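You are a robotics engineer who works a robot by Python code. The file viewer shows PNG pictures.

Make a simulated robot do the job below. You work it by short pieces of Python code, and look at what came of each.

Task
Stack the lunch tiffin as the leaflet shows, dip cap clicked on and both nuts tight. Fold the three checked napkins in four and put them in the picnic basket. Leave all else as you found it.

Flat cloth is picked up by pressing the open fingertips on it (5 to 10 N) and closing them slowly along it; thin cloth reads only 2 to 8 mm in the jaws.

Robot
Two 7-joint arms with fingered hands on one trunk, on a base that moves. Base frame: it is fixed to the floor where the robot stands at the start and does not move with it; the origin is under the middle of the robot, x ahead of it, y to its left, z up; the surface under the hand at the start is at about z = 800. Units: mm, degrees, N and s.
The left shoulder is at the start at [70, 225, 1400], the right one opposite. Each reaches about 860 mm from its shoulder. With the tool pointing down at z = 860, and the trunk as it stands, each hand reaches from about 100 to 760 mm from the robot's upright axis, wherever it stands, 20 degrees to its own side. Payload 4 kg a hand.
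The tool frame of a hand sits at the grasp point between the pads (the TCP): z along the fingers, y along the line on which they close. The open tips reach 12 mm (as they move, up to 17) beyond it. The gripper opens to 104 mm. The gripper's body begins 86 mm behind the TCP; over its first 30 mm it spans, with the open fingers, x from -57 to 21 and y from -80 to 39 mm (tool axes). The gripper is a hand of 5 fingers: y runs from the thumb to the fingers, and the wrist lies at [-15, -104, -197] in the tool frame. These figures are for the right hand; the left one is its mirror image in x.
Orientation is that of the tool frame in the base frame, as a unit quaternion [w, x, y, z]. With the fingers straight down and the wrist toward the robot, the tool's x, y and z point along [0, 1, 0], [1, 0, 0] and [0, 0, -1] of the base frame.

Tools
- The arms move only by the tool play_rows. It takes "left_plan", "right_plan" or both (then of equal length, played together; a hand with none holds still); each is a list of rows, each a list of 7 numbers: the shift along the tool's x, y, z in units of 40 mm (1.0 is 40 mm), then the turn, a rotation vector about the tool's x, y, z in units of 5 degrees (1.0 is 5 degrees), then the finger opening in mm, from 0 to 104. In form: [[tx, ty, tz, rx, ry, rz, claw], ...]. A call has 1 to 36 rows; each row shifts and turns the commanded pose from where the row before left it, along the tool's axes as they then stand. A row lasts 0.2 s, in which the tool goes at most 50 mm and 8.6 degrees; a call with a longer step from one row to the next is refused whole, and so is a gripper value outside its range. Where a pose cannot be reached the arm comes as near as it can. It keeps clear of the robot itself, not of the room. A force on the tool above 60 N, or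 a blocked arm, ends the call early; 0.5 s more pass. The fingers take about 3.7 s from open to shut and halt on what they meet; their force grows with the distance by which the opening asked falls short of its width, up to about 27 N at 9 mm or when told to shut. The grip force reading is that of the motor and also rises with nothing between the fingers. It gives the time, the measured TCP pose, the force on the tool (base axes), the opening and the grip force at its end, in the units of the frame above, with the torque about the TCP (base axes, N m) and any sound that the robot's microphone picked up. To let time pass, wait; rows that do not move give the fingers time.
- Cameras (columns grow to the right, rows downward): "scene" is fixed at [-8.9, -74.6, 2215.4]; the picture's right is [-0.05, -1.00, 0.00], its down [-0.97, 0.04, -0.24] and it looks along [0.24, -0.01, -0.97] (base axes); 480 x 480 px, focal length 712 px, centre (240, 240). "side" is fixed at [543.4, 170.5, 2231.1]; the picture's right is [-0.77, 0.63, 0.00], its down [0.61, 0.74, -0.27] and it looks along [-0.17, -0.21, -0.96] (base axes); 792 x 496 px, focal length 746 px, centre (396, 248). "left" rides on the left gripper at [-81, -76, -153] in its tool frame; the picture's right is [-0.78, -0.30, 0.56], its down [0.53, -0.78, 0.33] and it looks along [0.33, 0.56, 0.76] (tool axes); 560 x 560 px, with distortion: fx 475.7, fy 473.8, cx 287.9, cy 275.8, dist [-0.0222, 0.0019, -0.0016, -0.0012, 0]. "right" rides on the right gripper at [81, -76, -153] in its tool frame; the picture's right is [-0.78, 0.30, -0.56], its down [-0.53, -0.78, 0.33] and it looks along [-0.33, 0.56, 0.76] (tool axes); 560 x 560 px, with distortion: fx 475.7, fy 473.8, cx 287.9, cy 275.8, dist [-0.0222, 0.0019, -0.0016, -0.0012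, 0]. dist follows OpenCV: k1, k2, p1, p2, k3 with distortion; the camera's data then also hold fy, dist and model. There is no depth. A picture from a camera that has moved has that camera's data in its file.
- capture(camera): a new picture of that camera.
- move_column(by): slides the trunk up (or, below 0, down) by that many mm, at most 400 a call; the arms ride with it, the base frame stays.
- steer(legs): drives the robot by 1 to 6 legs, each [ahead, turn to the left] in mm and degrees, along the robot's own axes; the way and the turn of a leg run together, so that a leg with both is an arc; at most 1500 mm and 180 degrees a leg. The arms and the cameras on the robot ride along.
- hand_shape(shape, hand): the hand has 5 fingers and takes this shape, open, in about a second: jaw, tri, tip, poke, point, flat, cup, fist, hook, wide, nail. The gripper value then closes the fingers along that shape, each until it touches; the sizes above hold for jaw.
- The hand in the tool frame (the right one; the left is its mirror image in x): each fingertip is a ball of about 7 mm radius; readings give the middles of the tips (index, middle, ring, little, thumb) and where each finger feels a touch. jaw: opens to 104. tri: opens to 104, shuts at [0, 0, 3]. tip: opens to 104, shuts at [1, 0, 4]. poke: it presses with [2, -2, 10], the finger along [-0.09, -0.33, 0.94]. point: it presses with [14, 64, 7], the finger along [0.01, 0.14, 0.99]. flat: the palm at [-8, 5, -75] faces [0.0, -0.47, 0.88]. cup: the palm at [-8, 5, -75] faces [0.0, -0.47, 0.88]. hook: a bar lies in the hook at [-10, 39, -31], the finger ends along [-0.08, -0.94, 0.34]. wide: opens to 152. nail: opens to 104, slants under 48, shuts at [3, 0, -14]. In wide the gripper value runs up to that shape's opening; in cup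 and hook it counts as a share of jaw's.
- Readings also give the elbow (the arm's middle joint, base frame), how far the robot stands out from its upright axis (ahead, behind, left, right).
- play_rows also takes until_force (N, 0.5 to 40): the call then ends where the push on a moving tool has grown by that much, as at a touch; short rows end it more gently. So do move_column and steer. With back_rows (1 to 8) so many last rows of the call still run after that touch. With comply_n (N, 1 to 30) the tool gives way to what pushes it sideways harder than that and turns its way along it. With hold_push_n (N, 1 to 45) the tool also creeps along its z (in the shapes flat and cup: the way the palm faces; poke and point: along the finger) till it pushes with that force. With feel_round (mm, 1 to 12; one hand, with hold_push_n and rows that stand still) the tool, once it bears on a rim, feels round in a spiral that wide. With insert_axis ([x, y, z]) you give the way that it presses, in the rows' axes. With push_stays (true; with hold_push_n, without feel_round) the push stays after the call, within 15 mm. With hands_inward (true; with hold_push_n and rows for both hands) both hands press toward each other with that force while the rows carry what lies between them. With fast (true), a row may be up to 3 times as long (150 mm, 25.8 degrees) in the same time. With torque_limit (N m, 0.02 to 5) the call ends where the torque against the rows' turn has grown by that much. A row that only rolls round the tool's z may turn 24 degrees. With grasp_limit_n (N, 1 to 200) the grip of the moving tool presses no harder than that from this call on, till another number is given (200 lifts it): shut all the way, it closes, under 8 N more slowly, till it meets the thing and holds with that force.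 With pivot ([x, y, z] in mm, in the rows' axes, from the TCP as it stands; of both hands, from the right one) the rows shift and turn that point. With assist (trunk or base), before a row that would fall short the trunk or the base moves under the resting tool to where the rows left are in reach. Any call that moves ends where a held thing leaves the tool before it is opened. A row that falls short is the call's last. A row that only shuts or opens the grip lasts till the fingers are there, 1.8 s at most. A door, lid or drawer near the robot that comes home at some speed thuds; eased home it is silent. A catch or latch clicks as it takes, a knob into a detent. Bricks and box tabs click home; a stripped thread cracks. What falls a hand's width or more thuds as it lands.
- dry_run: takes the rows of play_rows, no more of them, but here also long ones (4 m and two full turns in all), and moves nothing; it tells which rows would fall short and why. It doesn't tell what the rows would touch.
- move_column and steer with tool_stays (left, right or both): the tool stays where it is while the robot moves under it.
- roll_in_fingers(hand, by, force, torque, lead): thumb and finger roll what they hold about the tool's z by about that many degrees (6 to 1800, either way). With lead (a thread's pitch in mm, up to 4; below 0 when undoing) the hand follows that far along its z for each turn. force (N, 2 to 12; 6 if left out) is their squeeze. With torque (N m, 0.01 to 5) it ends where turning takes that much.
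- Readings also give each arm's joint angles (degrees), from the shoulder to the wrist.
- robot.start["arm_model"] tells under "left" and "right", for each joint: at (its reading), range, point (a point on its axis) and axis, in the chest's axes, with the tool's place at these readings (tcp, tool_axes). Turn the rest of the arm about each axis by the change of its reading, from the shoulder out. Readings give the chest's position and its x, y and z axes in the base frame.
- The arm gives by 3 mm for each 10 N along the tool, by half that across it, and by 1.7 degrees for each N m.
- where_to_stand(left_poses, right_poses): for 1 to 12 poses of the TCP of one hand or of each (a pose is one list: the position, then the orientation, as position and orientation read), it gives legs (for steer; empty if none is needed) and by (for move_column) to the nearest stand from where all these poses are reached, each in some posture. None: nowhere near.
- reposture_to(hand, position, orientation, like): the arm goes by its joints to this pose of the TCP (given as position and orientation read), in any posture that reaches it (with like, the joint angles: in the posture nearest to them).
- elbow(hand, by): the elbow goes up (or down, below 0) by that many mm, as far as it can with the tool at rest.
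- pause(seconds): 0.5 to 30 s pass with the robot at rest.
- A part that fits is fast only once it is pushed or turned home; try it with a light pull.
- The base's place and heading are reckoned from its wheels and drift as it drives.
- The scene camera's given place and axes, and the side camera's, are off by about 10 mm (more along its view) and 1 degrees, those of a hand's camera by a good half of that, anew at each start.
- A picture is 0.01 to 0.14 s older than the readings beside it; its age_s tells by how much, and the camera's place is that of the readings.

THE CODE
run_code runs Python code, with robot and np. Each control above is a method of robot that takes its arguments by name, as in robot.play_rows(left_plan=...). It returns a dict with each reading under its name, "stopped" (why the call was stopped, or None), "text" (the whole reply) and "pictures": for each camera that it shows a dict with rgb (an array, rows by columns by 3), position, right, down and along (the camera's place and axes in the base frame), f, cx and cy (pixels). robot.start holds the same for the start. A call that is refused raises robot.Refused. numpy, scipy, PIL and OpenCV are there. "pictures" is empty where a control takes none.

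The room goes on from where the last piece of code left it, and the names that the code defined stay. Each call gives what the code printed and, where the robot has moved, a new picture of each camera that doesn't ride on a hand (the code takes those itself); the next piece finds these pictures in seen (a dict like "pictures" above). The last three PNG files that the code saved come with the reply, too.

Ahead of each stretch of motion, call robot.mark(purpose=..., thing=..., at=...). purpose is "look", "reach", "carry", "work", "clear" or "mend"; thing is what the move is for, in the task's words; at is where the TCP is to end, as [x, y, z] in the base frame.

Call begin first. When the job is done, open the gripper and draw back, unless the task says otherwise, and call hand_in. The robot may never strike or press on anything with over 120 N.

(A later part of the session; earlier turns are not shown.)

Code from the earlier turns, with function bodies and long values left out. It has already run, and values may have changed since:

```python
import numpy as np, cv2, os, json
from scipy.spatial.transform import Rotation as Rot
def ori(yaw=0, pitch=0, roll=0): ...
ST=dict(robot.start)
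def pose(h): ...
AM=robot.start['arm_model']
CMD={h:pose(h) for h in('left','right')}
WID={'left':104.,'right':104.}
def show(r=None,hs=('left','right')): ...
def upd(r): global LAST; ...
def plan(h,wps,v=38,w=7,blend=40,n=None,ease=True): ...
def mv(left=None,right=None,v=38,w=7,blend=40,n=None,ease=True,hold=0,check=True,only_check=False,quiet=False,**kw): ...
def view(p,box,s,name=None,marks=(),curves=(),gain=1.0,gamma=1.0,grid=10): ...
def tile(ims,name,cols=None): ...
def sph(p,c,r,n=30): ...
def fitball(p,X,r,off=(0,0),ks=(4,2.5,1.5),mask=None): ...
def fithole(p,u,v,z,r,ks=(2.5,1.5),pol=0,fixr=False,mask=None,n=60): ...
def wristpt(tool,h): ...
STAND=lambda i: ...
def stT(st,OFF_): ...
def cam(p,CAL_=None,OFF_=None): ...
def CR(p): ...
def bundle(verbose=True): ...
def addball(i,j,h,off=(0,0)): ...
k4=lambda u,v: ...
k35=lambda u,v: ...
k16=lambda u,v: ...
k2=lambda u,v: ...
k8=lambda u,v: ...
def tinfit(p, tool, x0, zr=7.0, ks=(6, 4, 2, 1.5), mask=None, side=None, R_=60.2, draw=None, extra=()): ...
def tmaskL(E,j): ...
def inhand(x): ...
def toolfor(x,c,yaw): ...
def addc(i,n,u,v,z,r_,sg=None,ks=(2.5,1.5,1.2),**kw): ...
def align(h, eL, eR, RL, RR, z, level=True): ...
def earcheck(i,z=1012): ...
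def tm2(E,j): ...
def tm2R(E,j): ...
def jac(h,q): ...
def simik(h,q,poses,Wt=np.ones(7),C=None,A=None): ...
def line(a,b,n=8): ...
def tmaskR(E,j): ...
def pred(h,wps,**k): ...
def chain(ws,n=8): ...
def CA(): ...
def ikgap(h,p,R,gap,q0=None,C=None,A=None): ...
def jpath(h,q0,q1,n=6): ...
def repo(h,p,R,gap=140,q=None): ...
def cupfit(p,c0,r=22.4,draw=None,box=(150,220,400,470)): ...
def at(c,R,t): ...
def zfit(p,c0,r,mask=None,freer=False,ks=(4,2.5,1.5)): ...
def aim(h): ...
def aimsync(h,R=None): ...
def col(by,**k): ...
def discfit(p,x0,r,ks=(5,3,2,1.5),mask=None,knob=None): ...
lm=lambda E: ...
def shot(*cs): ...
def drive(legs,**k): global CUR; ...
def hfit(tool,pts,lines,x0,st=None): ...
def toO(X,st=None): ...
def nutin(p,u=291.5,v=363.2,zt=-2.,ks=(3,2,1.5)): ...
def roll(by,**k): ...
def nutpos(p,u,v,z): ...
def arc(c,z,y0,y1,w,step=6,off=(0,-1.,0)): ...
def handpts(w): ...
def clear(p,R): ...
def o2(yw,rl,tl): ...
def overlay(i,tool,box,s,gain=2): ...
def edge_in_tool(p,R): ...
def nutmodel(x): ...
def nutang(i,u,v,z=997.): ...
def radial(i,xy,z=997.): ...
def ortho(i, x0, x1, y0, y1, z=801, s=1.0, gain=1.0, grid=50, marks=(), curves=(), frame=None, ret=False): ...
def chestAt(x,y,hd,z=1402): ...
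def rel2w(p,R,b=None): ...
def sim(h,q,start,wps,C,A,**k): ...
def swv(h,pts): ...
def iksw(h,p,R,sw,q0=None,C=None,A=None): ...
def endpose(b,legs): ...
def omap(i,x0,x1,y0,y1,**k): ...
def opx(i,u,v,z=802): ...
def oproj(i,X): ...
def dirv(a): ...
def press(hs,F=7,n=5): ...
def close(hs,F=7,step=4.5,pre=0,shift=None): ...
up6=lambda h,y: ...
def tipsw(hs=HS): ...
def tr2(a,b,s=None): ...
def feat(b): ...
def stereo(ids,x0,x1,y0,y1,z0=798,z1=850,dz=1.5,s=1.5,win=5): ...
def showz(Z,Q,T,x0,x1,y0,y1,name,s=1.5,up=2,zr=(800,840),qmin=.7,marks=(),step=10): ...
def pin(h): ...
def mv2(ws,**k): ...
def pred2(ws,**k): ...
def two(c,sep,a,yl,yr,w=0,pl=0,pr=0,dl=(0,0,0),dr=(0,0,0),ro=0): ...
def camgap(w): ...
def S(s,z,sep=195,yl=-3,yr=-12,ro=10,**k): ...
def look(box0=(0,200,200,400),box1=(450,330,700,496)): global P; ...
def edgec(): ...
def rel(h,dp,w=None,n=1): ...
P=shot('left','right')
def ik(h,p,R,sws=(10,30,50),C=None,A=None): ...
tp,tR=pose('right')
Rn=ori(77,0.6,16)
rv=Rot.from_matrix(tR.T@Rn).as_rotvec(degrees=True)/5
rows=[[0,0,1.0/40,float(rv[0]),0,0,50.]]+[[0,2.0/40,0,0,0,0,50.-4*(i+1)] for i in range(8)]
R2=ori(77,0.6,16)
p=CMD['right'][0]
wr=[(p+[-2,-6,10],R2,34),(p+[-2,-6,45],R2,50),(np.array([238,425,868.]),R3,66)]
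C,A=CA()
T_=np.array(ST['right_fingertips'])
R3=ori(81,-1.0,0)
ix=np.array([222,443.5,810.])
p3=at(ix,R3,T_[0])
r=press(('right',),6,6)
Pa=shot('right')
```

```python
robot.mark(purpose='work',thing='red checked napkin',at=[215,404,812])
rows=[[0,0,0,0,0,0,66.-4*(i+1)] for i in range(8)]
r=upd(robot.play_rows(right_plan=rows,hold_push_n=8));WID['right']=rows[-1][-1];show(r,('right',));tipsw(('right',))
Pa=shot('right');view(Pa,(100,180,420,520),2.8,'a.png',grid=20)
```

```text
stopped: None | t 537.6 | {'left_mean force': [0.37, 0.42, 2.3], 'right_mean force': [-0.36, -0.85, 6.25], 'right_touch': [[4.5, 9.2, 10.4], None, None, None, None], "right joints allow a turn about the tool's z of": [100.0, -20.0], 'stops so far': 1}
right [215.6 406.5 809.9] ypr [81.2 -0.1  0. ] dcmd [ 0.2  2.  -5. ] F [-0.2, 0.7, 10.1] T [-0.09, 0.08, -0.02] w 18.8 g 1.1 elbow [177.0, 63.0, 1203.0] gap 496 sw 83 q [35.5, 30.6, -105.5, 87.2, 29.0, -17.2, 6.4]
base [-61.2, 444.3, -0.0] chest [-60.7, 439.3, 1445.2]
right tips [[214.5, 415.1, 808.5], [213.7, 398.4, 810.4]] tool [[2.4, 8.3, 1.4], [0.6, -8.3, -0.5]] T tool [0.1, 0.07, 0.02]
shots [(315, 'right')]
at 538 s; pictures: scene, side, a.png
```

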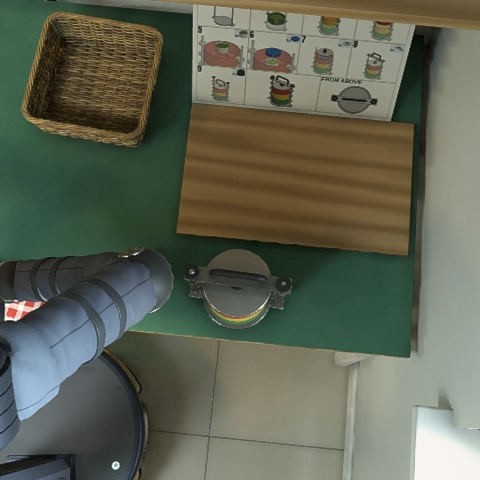

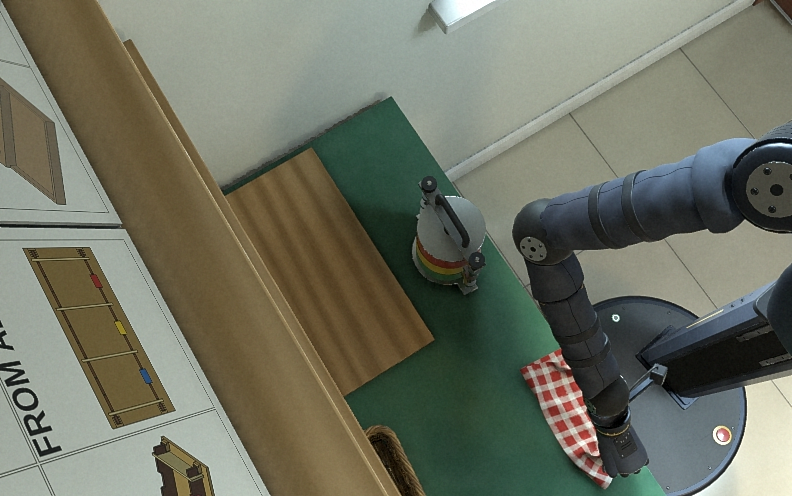

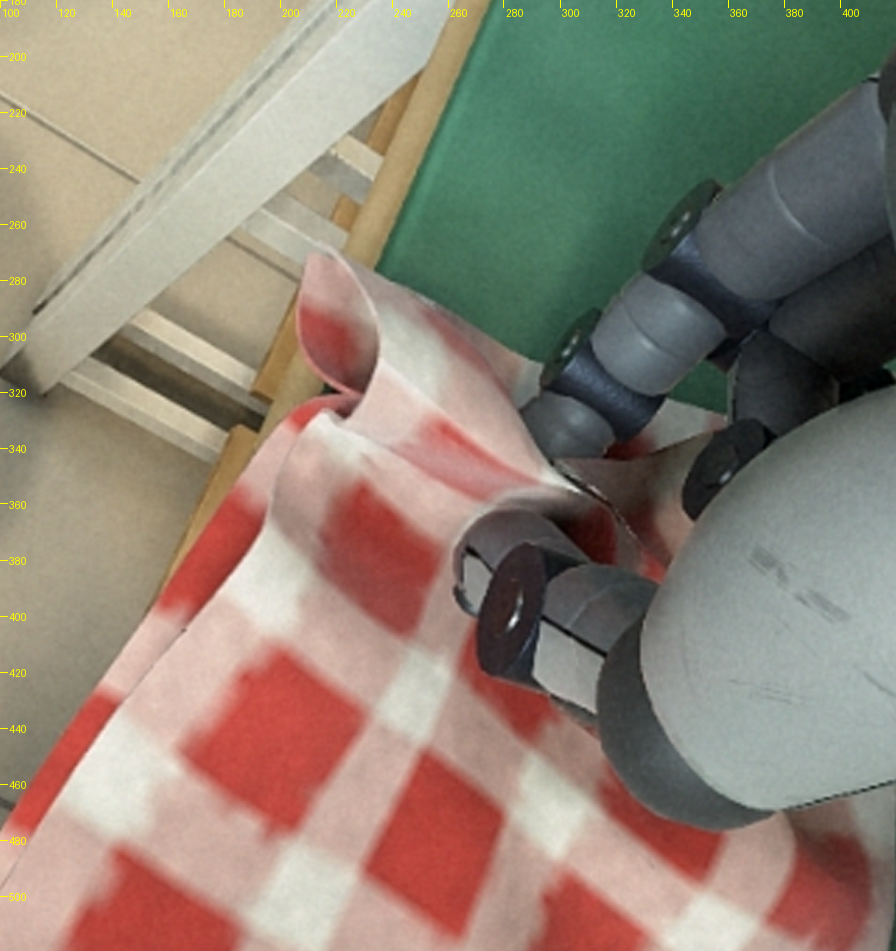

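```python
view(Pa,(180,250,380,400),5,'a.png',grid=20)
r=upd(robot.play_rows(right_plan=[[0,0,0,0,0,0,0.]],grasp_limit_n=7));WID['right']=0;show(r,('right',))
r=upd(robot.play_rows(right_plan=[[0,0,0,0,0,0,0.]]*2,grasp_limit_n=14));show(r,('right',));tipsw(('right',))
aimsync('right',R3);p=CMD['right'][0]
r=mv(right=[(np.array([p[0],p[1],842.]),R3,0)],v=8)
Pb=shot('right','side');tile([view(Pb[0],(100,180,420,520),2.6,grid=20),view(Pb[1],(500,340,680,496),5,grid=20)],'b.png')
```

```text
stopped: None | t 538.3 | {'left_mean force': [-0.05, -0.81, 2.88], 'right_mean force': [-0.71, 0.57, 11.16], 'right_touch': [[3.4, 8.0, 9.7], None, None, None, None], "right joints allow a turn about the tool's z of": [100.0, -20.0], 'stops so far': 1}
right [215.5 406.7 810.5] ypr [81.2 -0.1  0. ] dcmd [ 0.1  2.2 -4.4] F [-1.2, -0.1, 12.3] T [-0.14, -0.02, -0.06] w 14.1 g 6.9 elbow [177.0, 63.0, 1203.0] gap 496 sw 83 q [35.5, 30.7, -105.4, 87.3, 29.0, -17.3, 6.4]
base [-61.2, 444.3, -0.0] chest [-60.9, 439.3, 1445.2]
stopped: None | t 539.2 | {'left_mean force': [-0.03, -0.81, 2.88], 'right_mean force': [-1.08, 0.38, 12.04], 'right_touch': [[3.4, 8.1, 10.5], None, None, None, None], "right joints allow a turn about the tool's z of": [100.0, -20.0], 'stops so far': 1}
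right [215.4 406.8 810.7] ypr [81.2 -0.3  0. ] dcmd [-0.   2.3 -4.2] F [-1.0, 0.7, 11.6] T [-0.07, 0.0, -0.11] w 11.0 g 14.4 elbow [177.0, 63.0, 1203.0] gap 496 sw 83 q [35.5, 30.7, -105.3, 87.5, 28.9, -17.6, 6.4]
base [-61.2, 444.3, -0.0] chest [-60.7, 439.5, 1445.1]
right tips [[215.1, 413.7, 807.8], [213.2, 399.3, 810.1]] tool [[1.4, 6.8, 2.9], [1.0, -7.7, 0.6]] T tool [0.07, -0.01, 0.11]
stopped: None | t 541.1 | {"right joints allow a turn about the tool's z of": [120.0, -20.0], 'stops so far': 1}
right [215.6 404.4 842.1] ypr [81.2 -0.3  0. ] dcmd [-0.1 -0.5  0.1] F [-0.6, 1.2, -2.6] T [0.02, -0.04, -0.09] w 9.1 g 14.4 elbow [178.0, 46.0, 1215.0] gap 479 sw 82 q [37.0, 34.1, -104.1, 95.1, 28.7, -22.1, 7.1]
base [-61.2, 444.3, -0.0] chest [-59.7, 439.3, 1445.1]
shots [(316, 'right'), (317, 'side')]
at 541 s; pictures: scene, side, a.png, b.png
```

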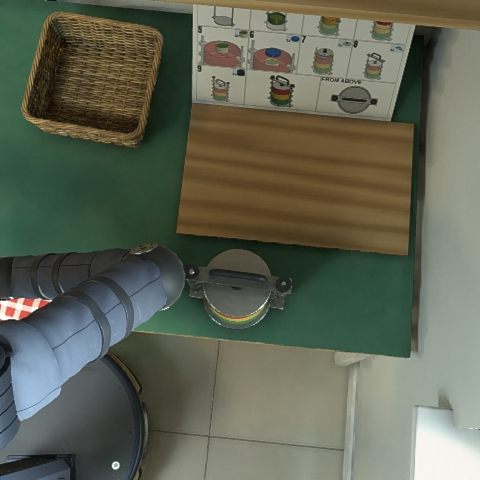

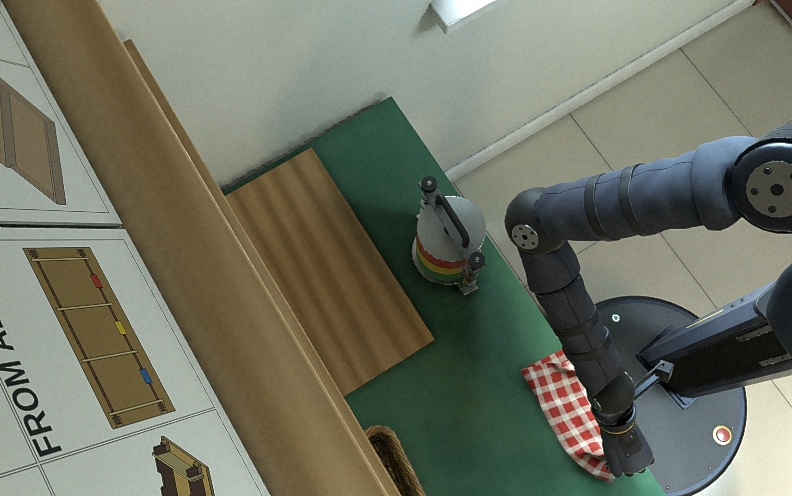

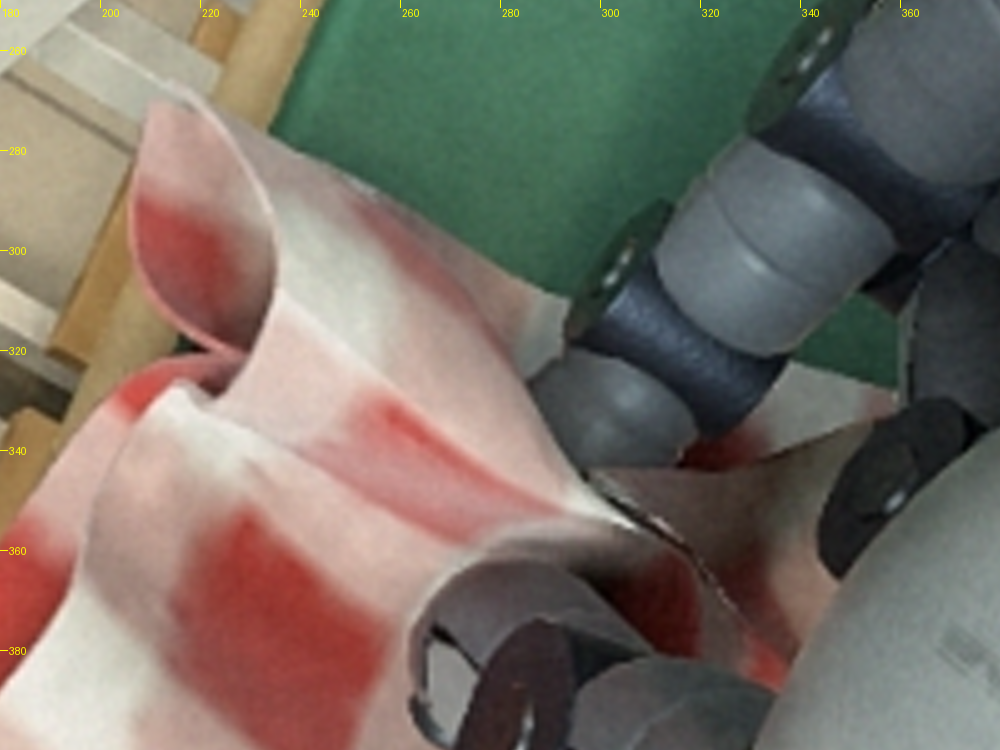

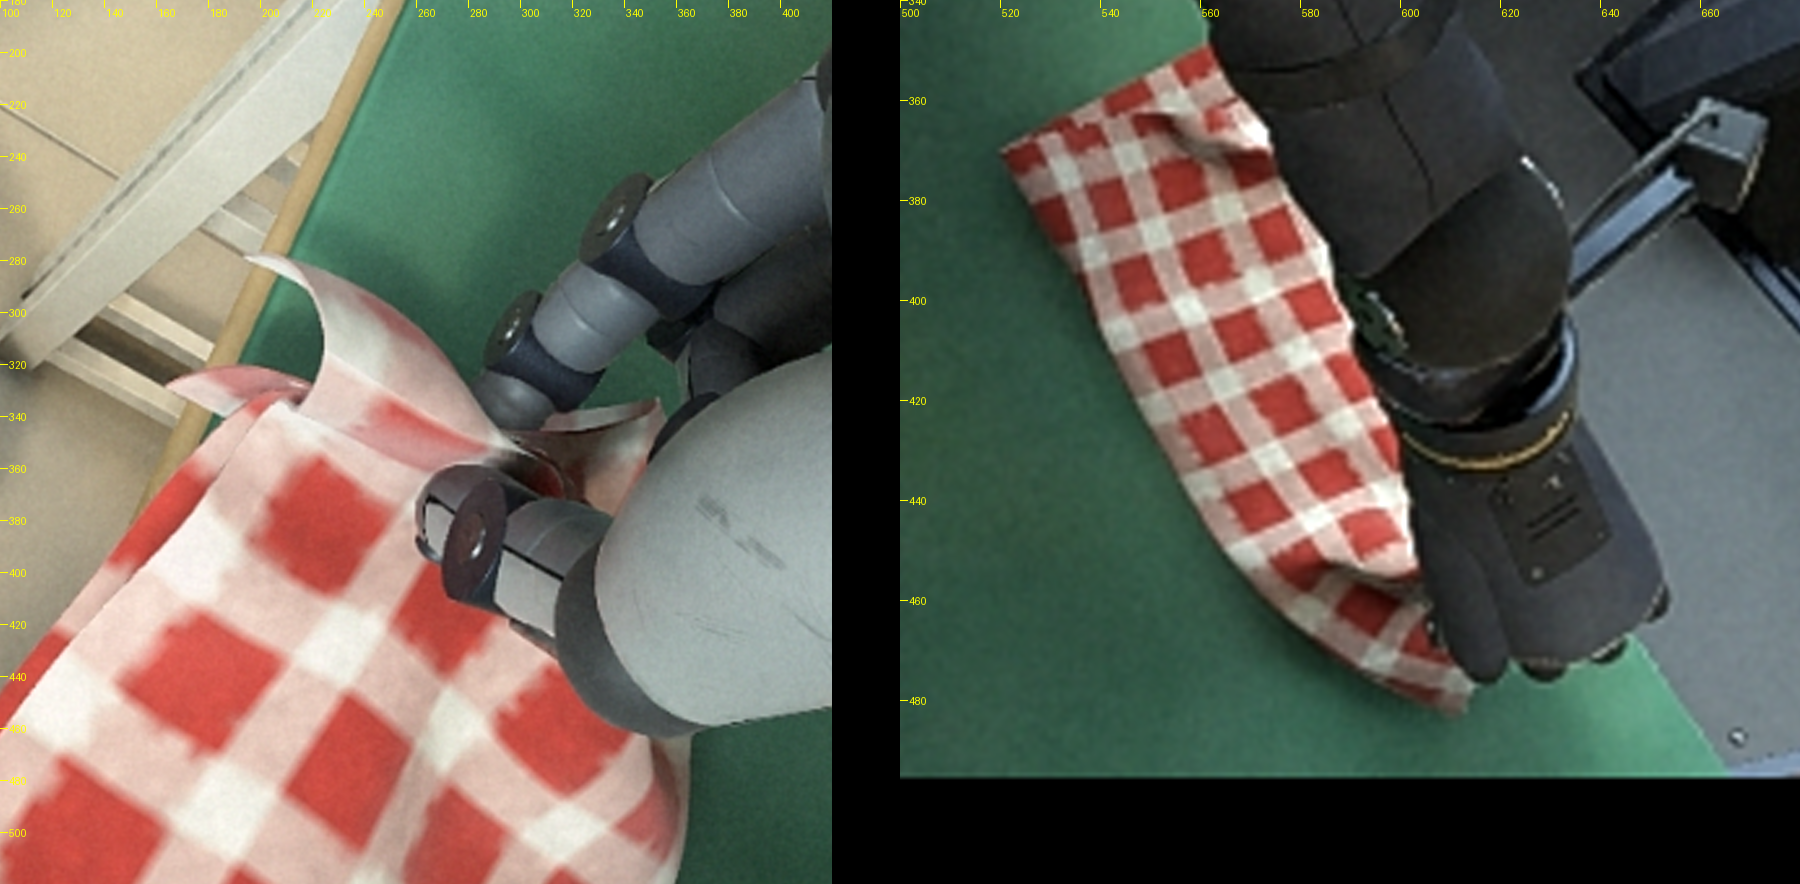

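```python
wr=[(np.array([214,375,888.]),ori(72,0,14),0),(np.array([203,300,908.]),ori(58,4,24),0)]
C,A=CA();sim('right',ST['right_joint angles'],CMD['right'],wr,C,A,blend=25)
robot.mark(purpose='work',thing='red checked napkin',at=[203,300,908])
r=mv(right=wr,v=18,blend=25)
look((0,220,200,400),(480,320,720,496))
```

```text
right margin [ 63.  59.  48.  26. 128.  76. 134.] end q [ -3.  52. -72. 118. -36. -39.  38.] elbow [   5.  -32. 1225.]
stopped: None | t 543.3 | {"right joints allow a turn about the tool's z of": [150.0, -240.0], 'stops so far': 1}
right [202.7 298.8 907.3] ypr [58.   4.3 24.1] dcmd [-0.3 -1.2 -0.7] F [-2.0, 0.7, -1.8] T [-0.02, -0.37, -0.06] w 9.1 g 14.1 elbow [4.0, -33.0, 1226.9] gap 379 sw 66 q [-3.6, 51.8, -71.3, 117.2, -37.2, -38.8, 38.4]
base [-61.2, 444.3, -0.0] chest [-59.8, 439.3, 1445.6]
shots [(318, 'scene'), (319, 'side'), (320, 'left'), (321, 'right')]
at 543 s; pictures: scene, side, a.png, b.png
```

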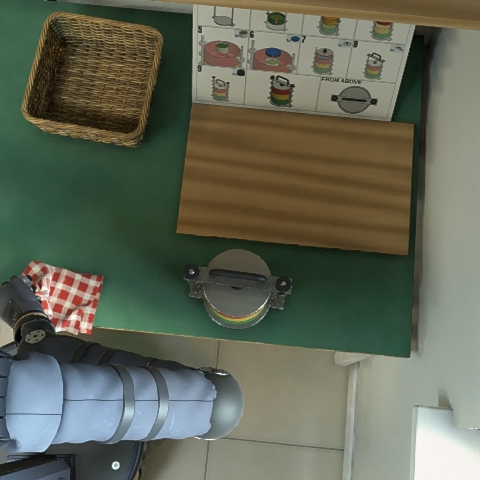

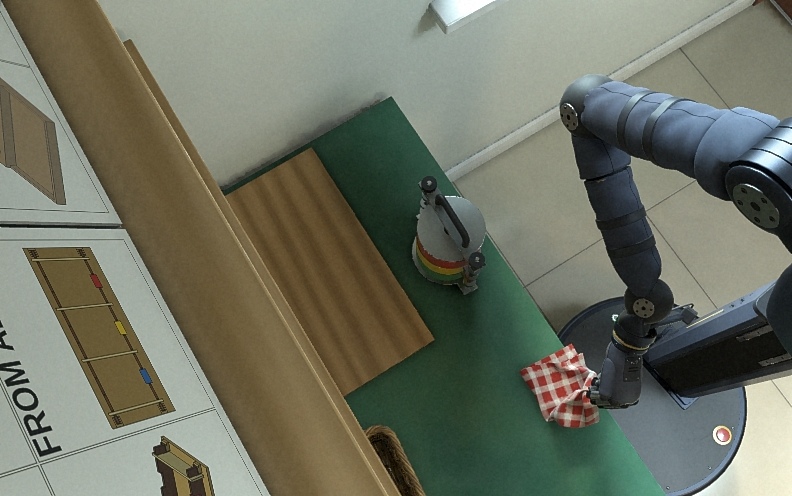

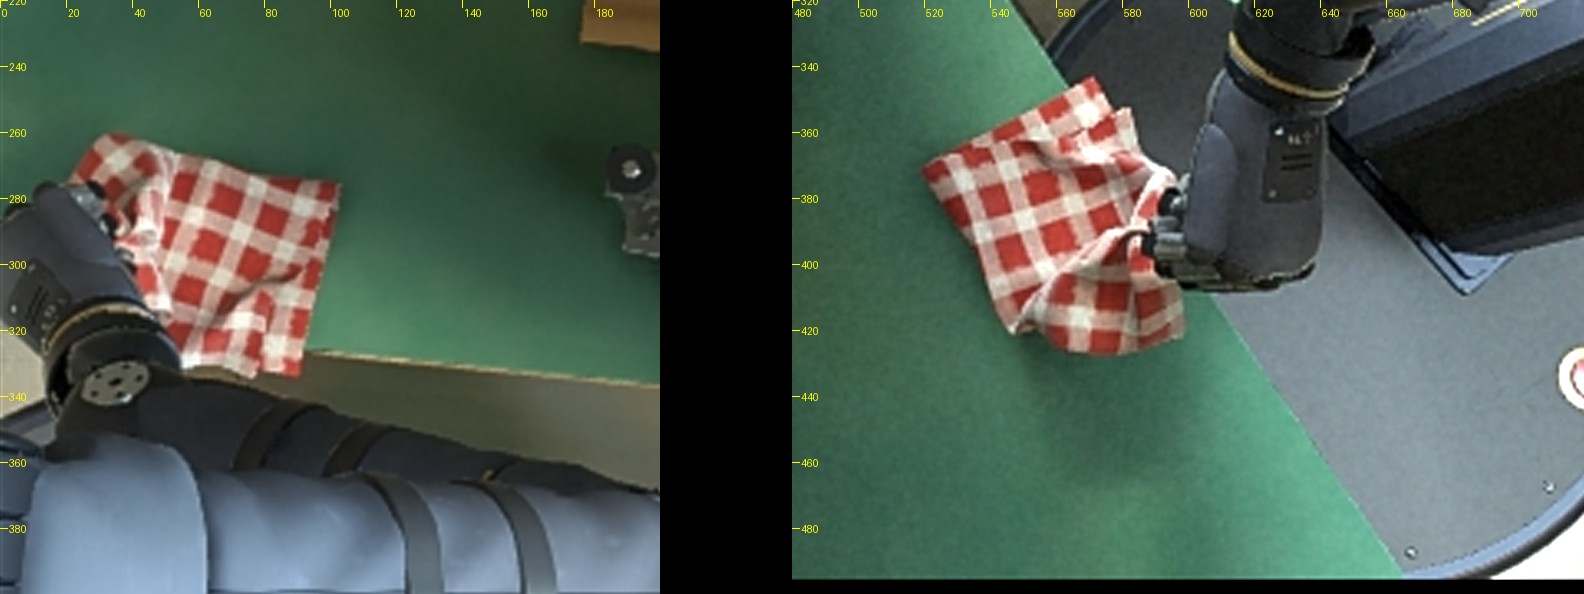

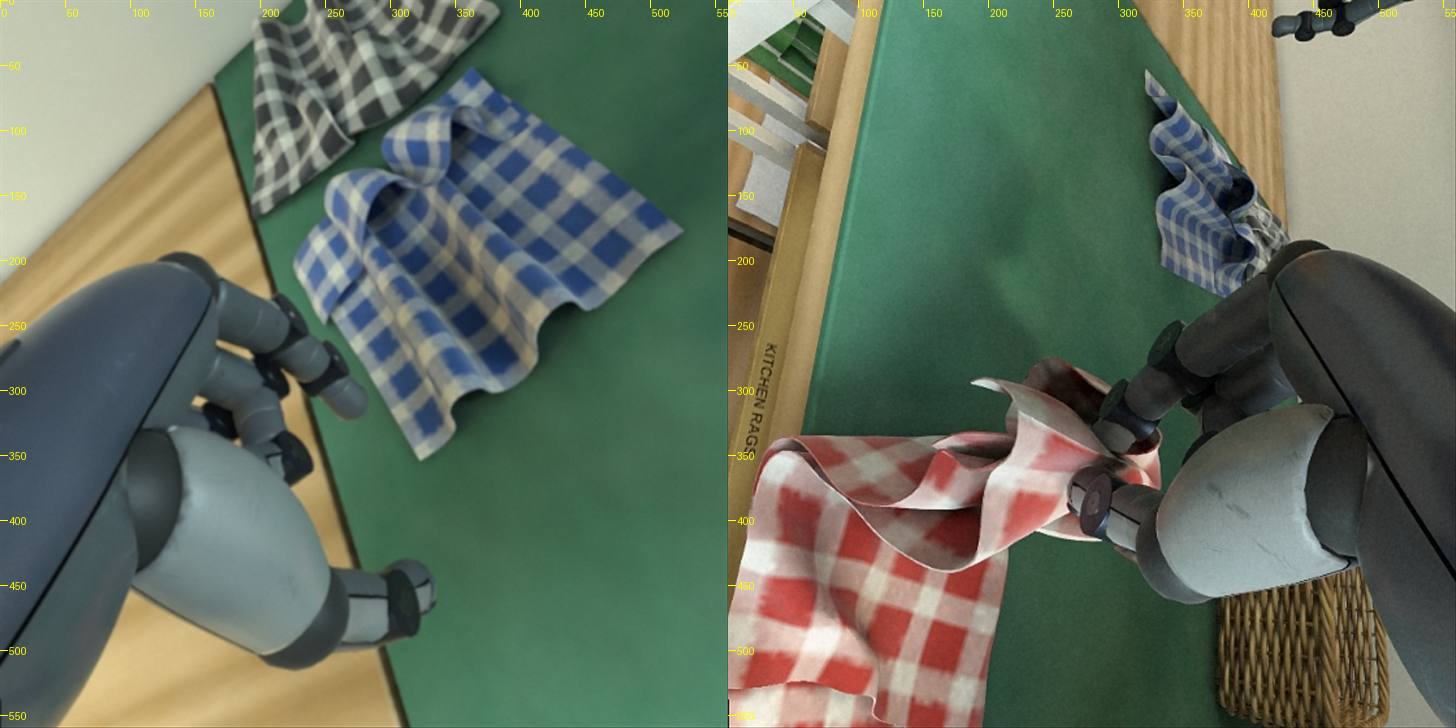

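```python
tile([omap(P[0],120,320,170,400,z=804,s=3.6,grid=20,curves=edgec()),omap(P[1],120,320,170,400,z=804,s=3.6,grid=20,curves=edgec())],'a.png')
view(P[3],(0,250,380,560),3,'b.png',grid=20);tipsw(('right',))
```

```text
right tips [[204.3, 306.0, 903.5], [198.4, 293.0, 905.1]] tool [[3.8, 6.8, 3.0], [1.4, -7.3, 1.2]] T tool [-0.14, -0.33, 0.1]
at 543 s; pictures: a.png, b.png
```

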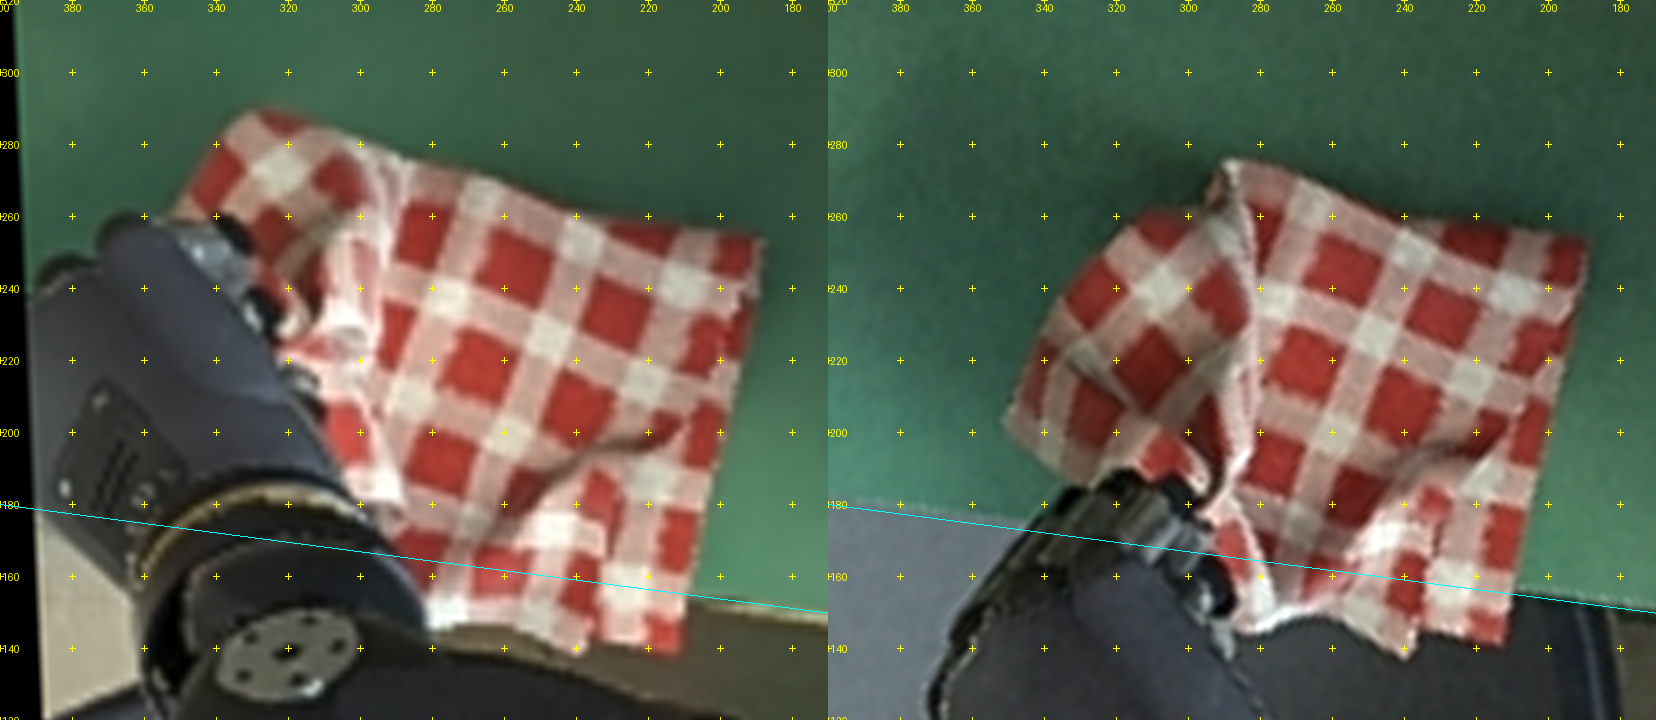

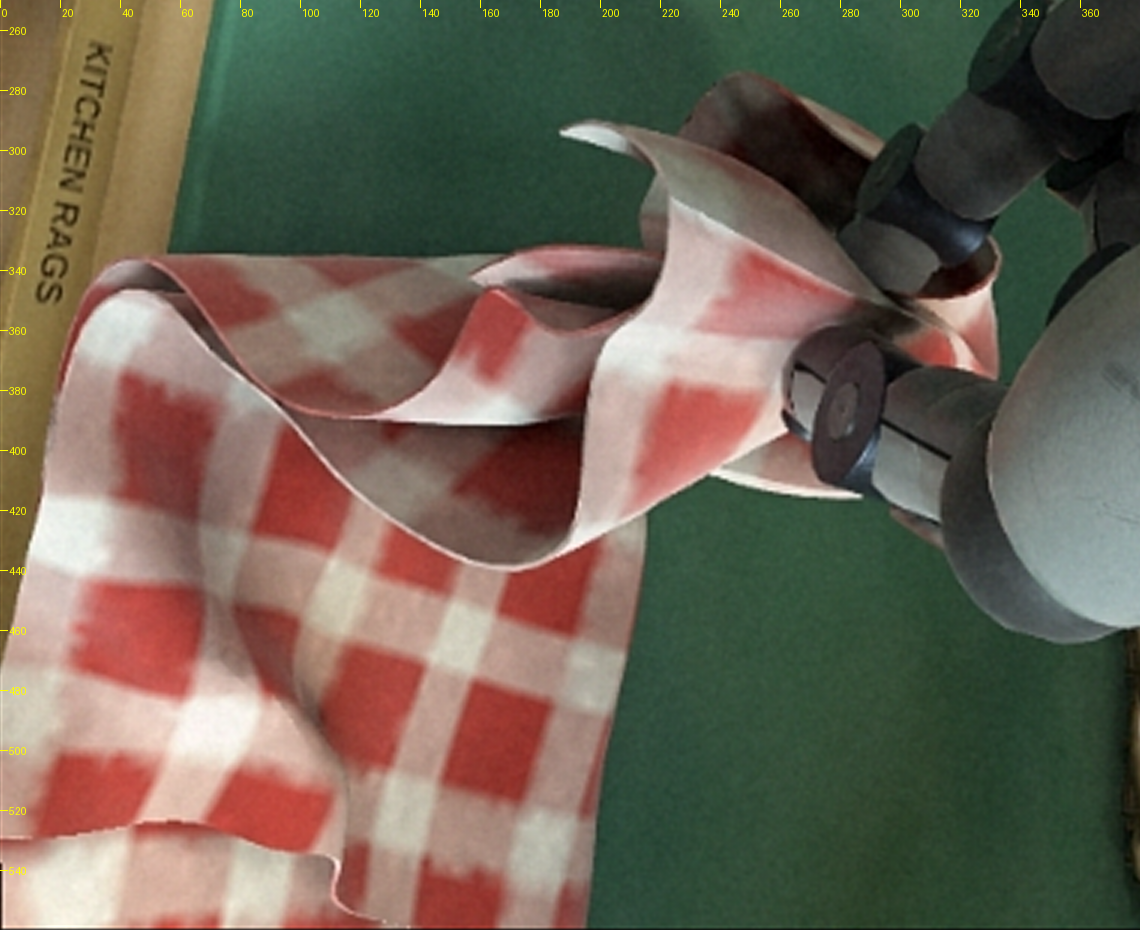

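```python
wr=[(np.array([190,248,880.]),ori(58,8,24),0),(np.array([184,232,846.]),ori(62,10,22),0)]
for w in wr: print('wrist',(w[0]+w[1]@[-15,-104,-197]).round(0))
C,A=CA();sim('right',ST['right_joint angles'],CMD['right'],wr,C,A,blend=25)
robot.mark(purpose='work',thing='red checked napkin',at=[184,232,846])
r=mv(right=wr,v=16,blend=25)
P=shot('scene','side','left','right')
tile([omap(P[0],120,320,170,400,z=804,s=3.6,grid=20,curves=edgec()),omap(P[1],120,320,170,400,z=804,s=3.6,grid=20,curves=edgec())],'a.png')
view(P[3],(0,180,420,560),2.6,'b.png',grid=20)
```

```text
wrist [  70.  169. 1051.]
wrist [  74.  136. 1015.]
right margin [48. 76. 77. 28. 74. 79. 85.] end q [-18.  53. -54. 100. -90. -12.  87.] elbow [ -42.  -41. 1243.]
stopped: None | t 545.4 | {"right joints allow a turn about the tool's z of": [190.0, -60.0], 'stops so far': 1}
right [183.6 231.4 844.1] ypr [62.  10.3 21.8] dcmd [-0.4 -0.6 -1.9] F [-0.3, 0.9, -3.0] T [0.12, -0.18, -0.15] w 9.1 g 14.1 elbow [-36.0, -43.0, 1244.0] gap 364 sw 122 q [-16.1, 54.1, -56.8, 99.4, -92.3, -13.5, 90.7]
base [-61.2, 444.3, -0.0] chest [-59.7, 439.2, 1445.4]
shots [(322, 'scene'), (323, 'side'), (324, 'left'), (325, 'right')]
at 545 s; pictures: scene, side, a.png, b.png
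```

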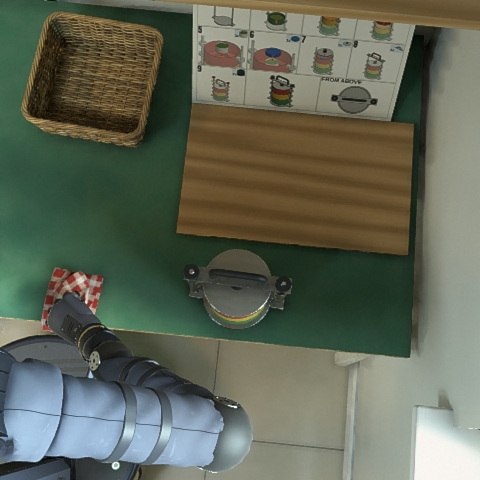

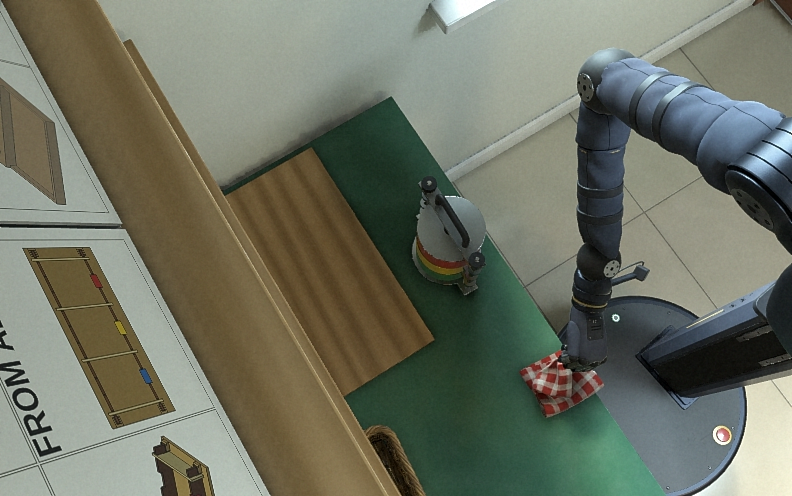

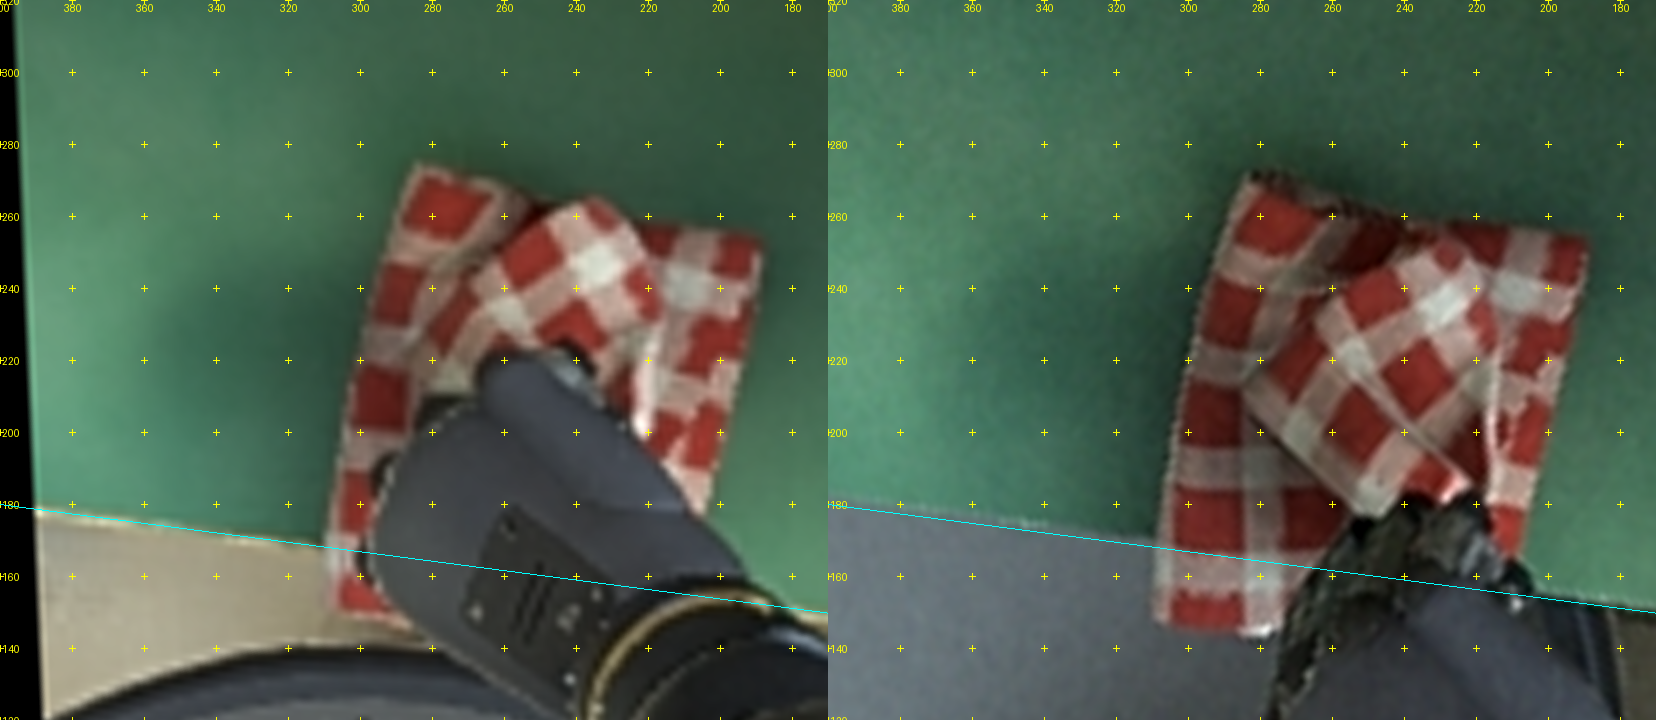

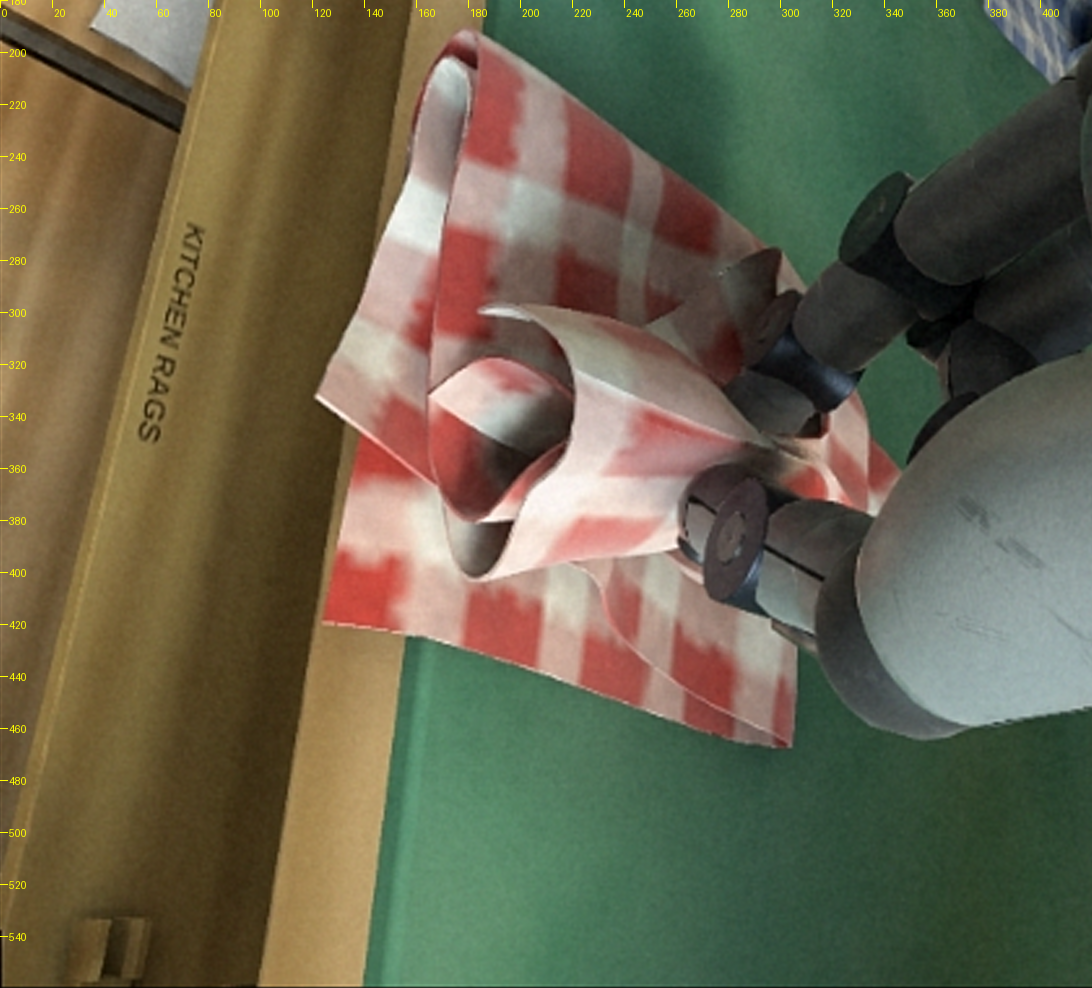

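```python
BC=np.array([644,195,0.]);ba=-11.5;bx_=dirv(ba);by_=dirv(ba+90)
def B(u,v,z): return BC+bx_*u+by_*v+[0,0,z]      # u away from the robot, v to the left, from the basket's centre
RB=lambda pitch=8,roll=15,dy=0: ori(ba+90+dy,pitch,roll)
pts=[(B(-25,175,1030),RB()),(B(-25,130,945),RB()),(B(-25,-55,880),RB()),(B(-25,-70,930),RB()),(B(-25,5,825),RB())]
for cz in(1280,1220):
    C,A=chestAt(-59.8,439.2,0,cz);print('chest',cz)
    for p_,R_ in pts:
        print(p_.round(0),'wrist',(p_+R_@[-15,-104,-197]).round(0),'cam',(p_+R_@[81,-76,-153]).round(0));ik('right',p_,R_,sws=(40,80),C=C,A=A)
```

```text
chest 1280
[ 654.  371. 1030.] wrist [ 597.  250. 1208.] cam [ 523.  300. 1145.]
   right sw 40 err 0.0 q [  64.   13.  -39.   52. -107.   69.  114.] min 35 elbow [ 308.  153. 1149.]
   right sw 80 err 0.0 q [ 79.  22. -80.  52. -71.  51. 114.] min 44 elbow [ 319.  112. 1222.]
[645. 327. 945.] wrist [ 588.  206. 1123.] cam [ 514.  256. 1060.]
   right sw 40 err 0.0 q [  56.   16.  -37.   49. -104.   65.  103.] min 38 elbow [ 285.  136. 1114.]
   right sw 80 err 0.0 q [ 70.  24. -79.  49. -67.  48. 102.] min 47 elbow [ 302.   97. 1180.]
[609. 146. 880.] wrist [ 551.   25. 1058.] cam [477.  74. 995.]
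   right sw 40 err 0.0 q [ 49.  28. -26.  40. -97.  72.  80.] min 38 elbow [ 246.   69. 1100.]
   right sw 80 err 0.0 q [ 61.  37. -69.  40. -58.  59.  76.] min 38 elbow [ 254.   33. 1151.]
[606. 131. 930.] wrist [ 548.   10. 1108.] cam [ 474.   60. 1045.]
   right sw 40 err 0.0 q [ 50.  31. -24.  48. -97.  77.  86.] min 38 elbow [ 240.   50. 1109.]
   right sw 80 err 0.0 q [ 64.  42. -69.  48. -60.  61.  82.] min 46 elbow [ 244.    7. 1173.]
[620. 205. 825.] wrist [ 563.   84. 1003.] cam [489. 133. 940.]
   right sw 40 err 0.0 q [ 52.  19. -31.  27. -94.  64.  73.] min 24 elbow [ 270.  117. 1100.]
   right sw 80 err 0.0 q [ 60.  24. -73.  27. -54.  55.  70.] min 24 elbow [ 279.   95. 1129.]
chest 1220
[ 654.  371. 1030.] wrist [ 597.  250. 1208.] cam [ 523.  300. 1145.]
   right sw 40 err 0.0 q [  69.   13.  -38.   54. -106.   74.  119.] min 36 elbow [ 317.  150. 1116.]
   right sw 80 err 0.0 q [ 84.  22. -79.  54. -71.  55. 118.] min 45 elbow [ 321.  107. 1192.]
[645. 327. 945.] wrist [ 588.  206. 1123.] cam [ 514.  256. 1060.]
   right sw 40 err 0.0 q [  59.   18.  -36.   55. -105.   70.  110.] min 40 elbow [ 292.  126. 1072.]
   right sw 80 err 0.0 q [ 75.  27. -79.  55. -69.  51. 109.] min 50 elbow [ 304.   82. 1148.]
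[609. 146. 880.] wrist [ 551.   25. 1058.] cam [477.  74. 995.]
   right sw 40 err 0.0 q [ 50.  31. -25.  51. -98.  77.  89.] min 38 elbow [ 242.   52. 1049.]
   right sw 80 err 0.0 q [ 65.  42. -70.  51. -60.  60.  85.] min 48 elbow [ 246.    7. 1117.]
[606. 131. 930.] wrist [ 548.   10. 1108.] cam [ 474.   60. 1045.]
   right sw 40 err 0.0 q [ 52.  34. -24.  55. -97.  81.  93.] min 33 elbow [ 242.   37. 1065.]
   right sw 80 err 0.0 q [ 69.  46. -71.  55. -61.  63.  90.] min 52 elbow [ 240.  -10. 1140.]
[620. 205. 825.] wrist [ 563.   84. 1003.] cam [489. 133. 940.]
   right sw 40 err 0.0 q [ 50.  24. -29.  44. -99.  68.  86.] min 42 elbow [ 254.   89. 1035.]
   right sw 80 err 0.0 q [ 62.  33. -73.  44. -60.  53.  83.] min 42 elbow [ 267.   50. 1092.]
at 545 s; pictures: none, as the robot has not moved
```

```python
RB=lambda pitch=0,roll=12,dy=0: ori(ba+90+dy,pitch,roll)
def simE(h,q,start,wps,C,A,**k):
    sv=CMD[h];CMD[h]=start
    try: pl=plan(h,wps,**k);o=simik(h,q,pl,C=C,A=A)
    finally: CMD[h]=sv
    Q=np.array([x[0] for x in o]);lo,hi=np.array(AM[h]['range']).T;E=np.array([x[1] for x in o])
    print(h,'margin',np.minimum(Q-lo,hi-Q).min(0).round(0),'elbows',E[::3].round(0).tolist(),E[-1].round(0));return Q[-1],(np.array(wps[-1][0],float),wps[-1][1])
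w1=[(np.array([205,285,905.]),ori(64,4,20),0),(np.array([330,325,1030.]),RB(),0),(np.array([520,375,1020.]),RB(),0)]
C,A=CA();q,st=simE('right',ST['right_joint angles'],CMD['right'],w1,C,A,v=26)
C2,A2=chestAt(-59.8,439.2,0,1290)
q,st=simE('right',q,st,[(st[0]+[0,0,1],RB(),0)],C2,A2,n=6)
w2=[(B(-29,185,1008),RB(),0),(B(-29,100,975),RB(),0),(B(-29,-30,902),RB(),0),(B(-29,-65,915),RB(),0),(B(-29,-45,880),RB(),0),(B(-29,15,828),RB(),0)]
q,st=simE('right',q,st,w2,C2,A2,v=20,blend=15)
mv(right=w1,v=26,only_check=True)
```

```text
right margin [ 48.  54.  45.  21.  75.  81. 103.] elbows [[-43.0, -41.0, 1243.0], [33.0, -55.0, 1255.0], [99.0, -58.0, 1279.0], [160.0, -51.0, 1317.0], [213.0, -24.0, 1338.0], [254.0, 15.0, 1345.0], [283.0, 58.0, 1342.0]] [ 285.   64. 1340.]
right margin [ 84.  59.  50.  52.  71.  73. 142.] elbows [[287.0, 35.0, 1269.0], [287.0, 35.0, 1269.0]] [ 287.   35. 1269.]
right margin [84. 40. 50. 28. 44. 59. 74.] elbows [[290.0, 40.0, 1267.0], [308.0, 76.0, 1255.0], [327.0, 132.0, 1242.0], [317.0, 107.0, 1230.0], [301.0, 74.0, 1218.0], [284.0, 52.0, 1204.0], [270.0, 37.0, 1190.0], [262.0, 29.0, 1184.0], [277.0, 67.0, 1162.0], [287.0, 104.0, 1148.0]] [ 287.  104. 1148.]
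20 rows every row is in reach
right fingertips at the last pose, as now bent (base frame): [[518.0, 382.0, 1017.0], [514.0, 372.0, 1080.0], [530.0, 367.0, 1089.0], [539.0, 363.0, 1097.0], [517.0, 368.0, 1019.0]]
at 545 s; pictures: scene, side
```

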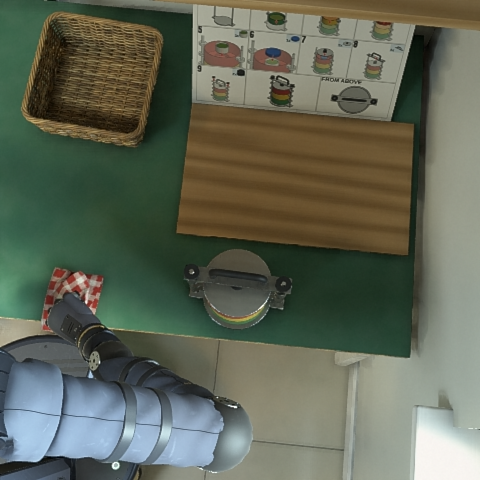

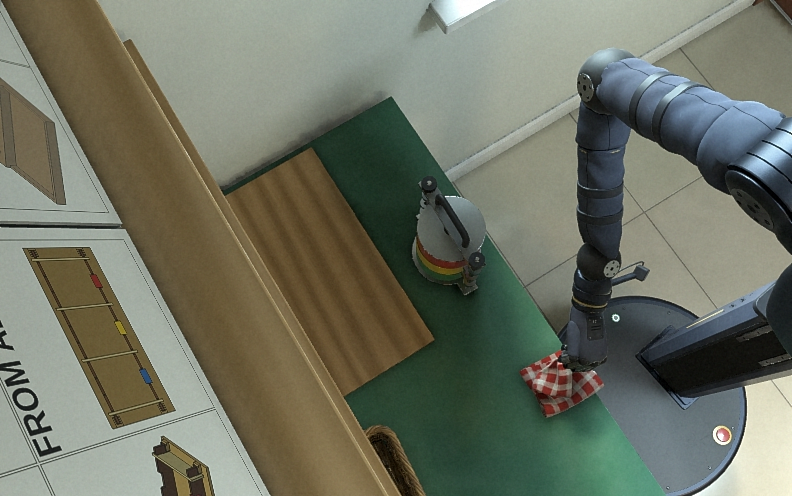

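```python
w1=[(np.array([200,270,915.]),ori(64,4,20),0),(np.array([240,285,1020.]),RB(),0),(np.array([385,310,1028.]),RB(),0)]
robot.mark(purpose='carry',thing='red checked napkin',at=[385,310,1028])
r=mv(right=w1,v=24)
r=upd(robot.move_column(by=-155.,tool_stays='both'));show(r)
P=shot('scene','side','left','right')
tile([view(P[0],(0,100,150,300),4,grid=20),view(P[1],(420,350,620,496),4.5,grid=20,gain=1.2)],'a.png')
view(P[3],(0,180,420,560),2.6,'b.png',grid=20)
```

```text
stopped: None | t 549.1 | {"right joints allow a turn about the tool's z of": [160.0, -210.0], 'stops so far': 1}
right [ 384.3  308.4 1028.1] ypr [78.4  0.5 12. ] dcmd [-0.7 -1.6  0.1] F [-0.8, -1.8, -1.1] T [0.36, -0.03, -0.01] w 9.1 g 13.6 elbow [200.0, -39.0, 1349.0] gap 398 sw 97 q [63.9, 53.5, -100.2, 111.1, 60.6, -28.6, -16.4]
base [-61.2, 444.3, -0.0] chest [-59.7, 439.3, 1445.9]
stopped: None | t 551.8 | {'stops so far': 1}
left [401.5 615.9 928.5] ypr [-6.6 -1.1 -0. ] dcmd [ 1.5  0.9 -1.5] F [-0.8, 1.0, 2.2] T [-0.13, 0.12, -0.07] w 50.9 g 0.0 elbow [130.0, 898.0, 1090.0] gap 1317 sw 63 q [28.0, 47.7, -50.8, 124.0, 23.4, -77.0, 53.2]
right [ 384.9  308.5 1028.2] ypr [78.3  0.5 12. ] dcmd [-0.1 -1.5  0.2] F [0.3, -1.1, -1.3] T [0.13, 0.09, 0.15] w 9.1 g 13.7 elbow [190.0, -61.0, 1261.0] gap 375 sw 92 q [81.1, 60.1, -93.1, 124.5, 78.3, -44.5, -16.4]
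base [-61.2, 444.3, -0.0] chest [-59.6, 439.3, 1290.6]
shots [(326, 'scene'), (327, 'side'), (328, 'left'), (329, 'right')]
at 552 s; pictures: scene, side, a.png, b.png
```

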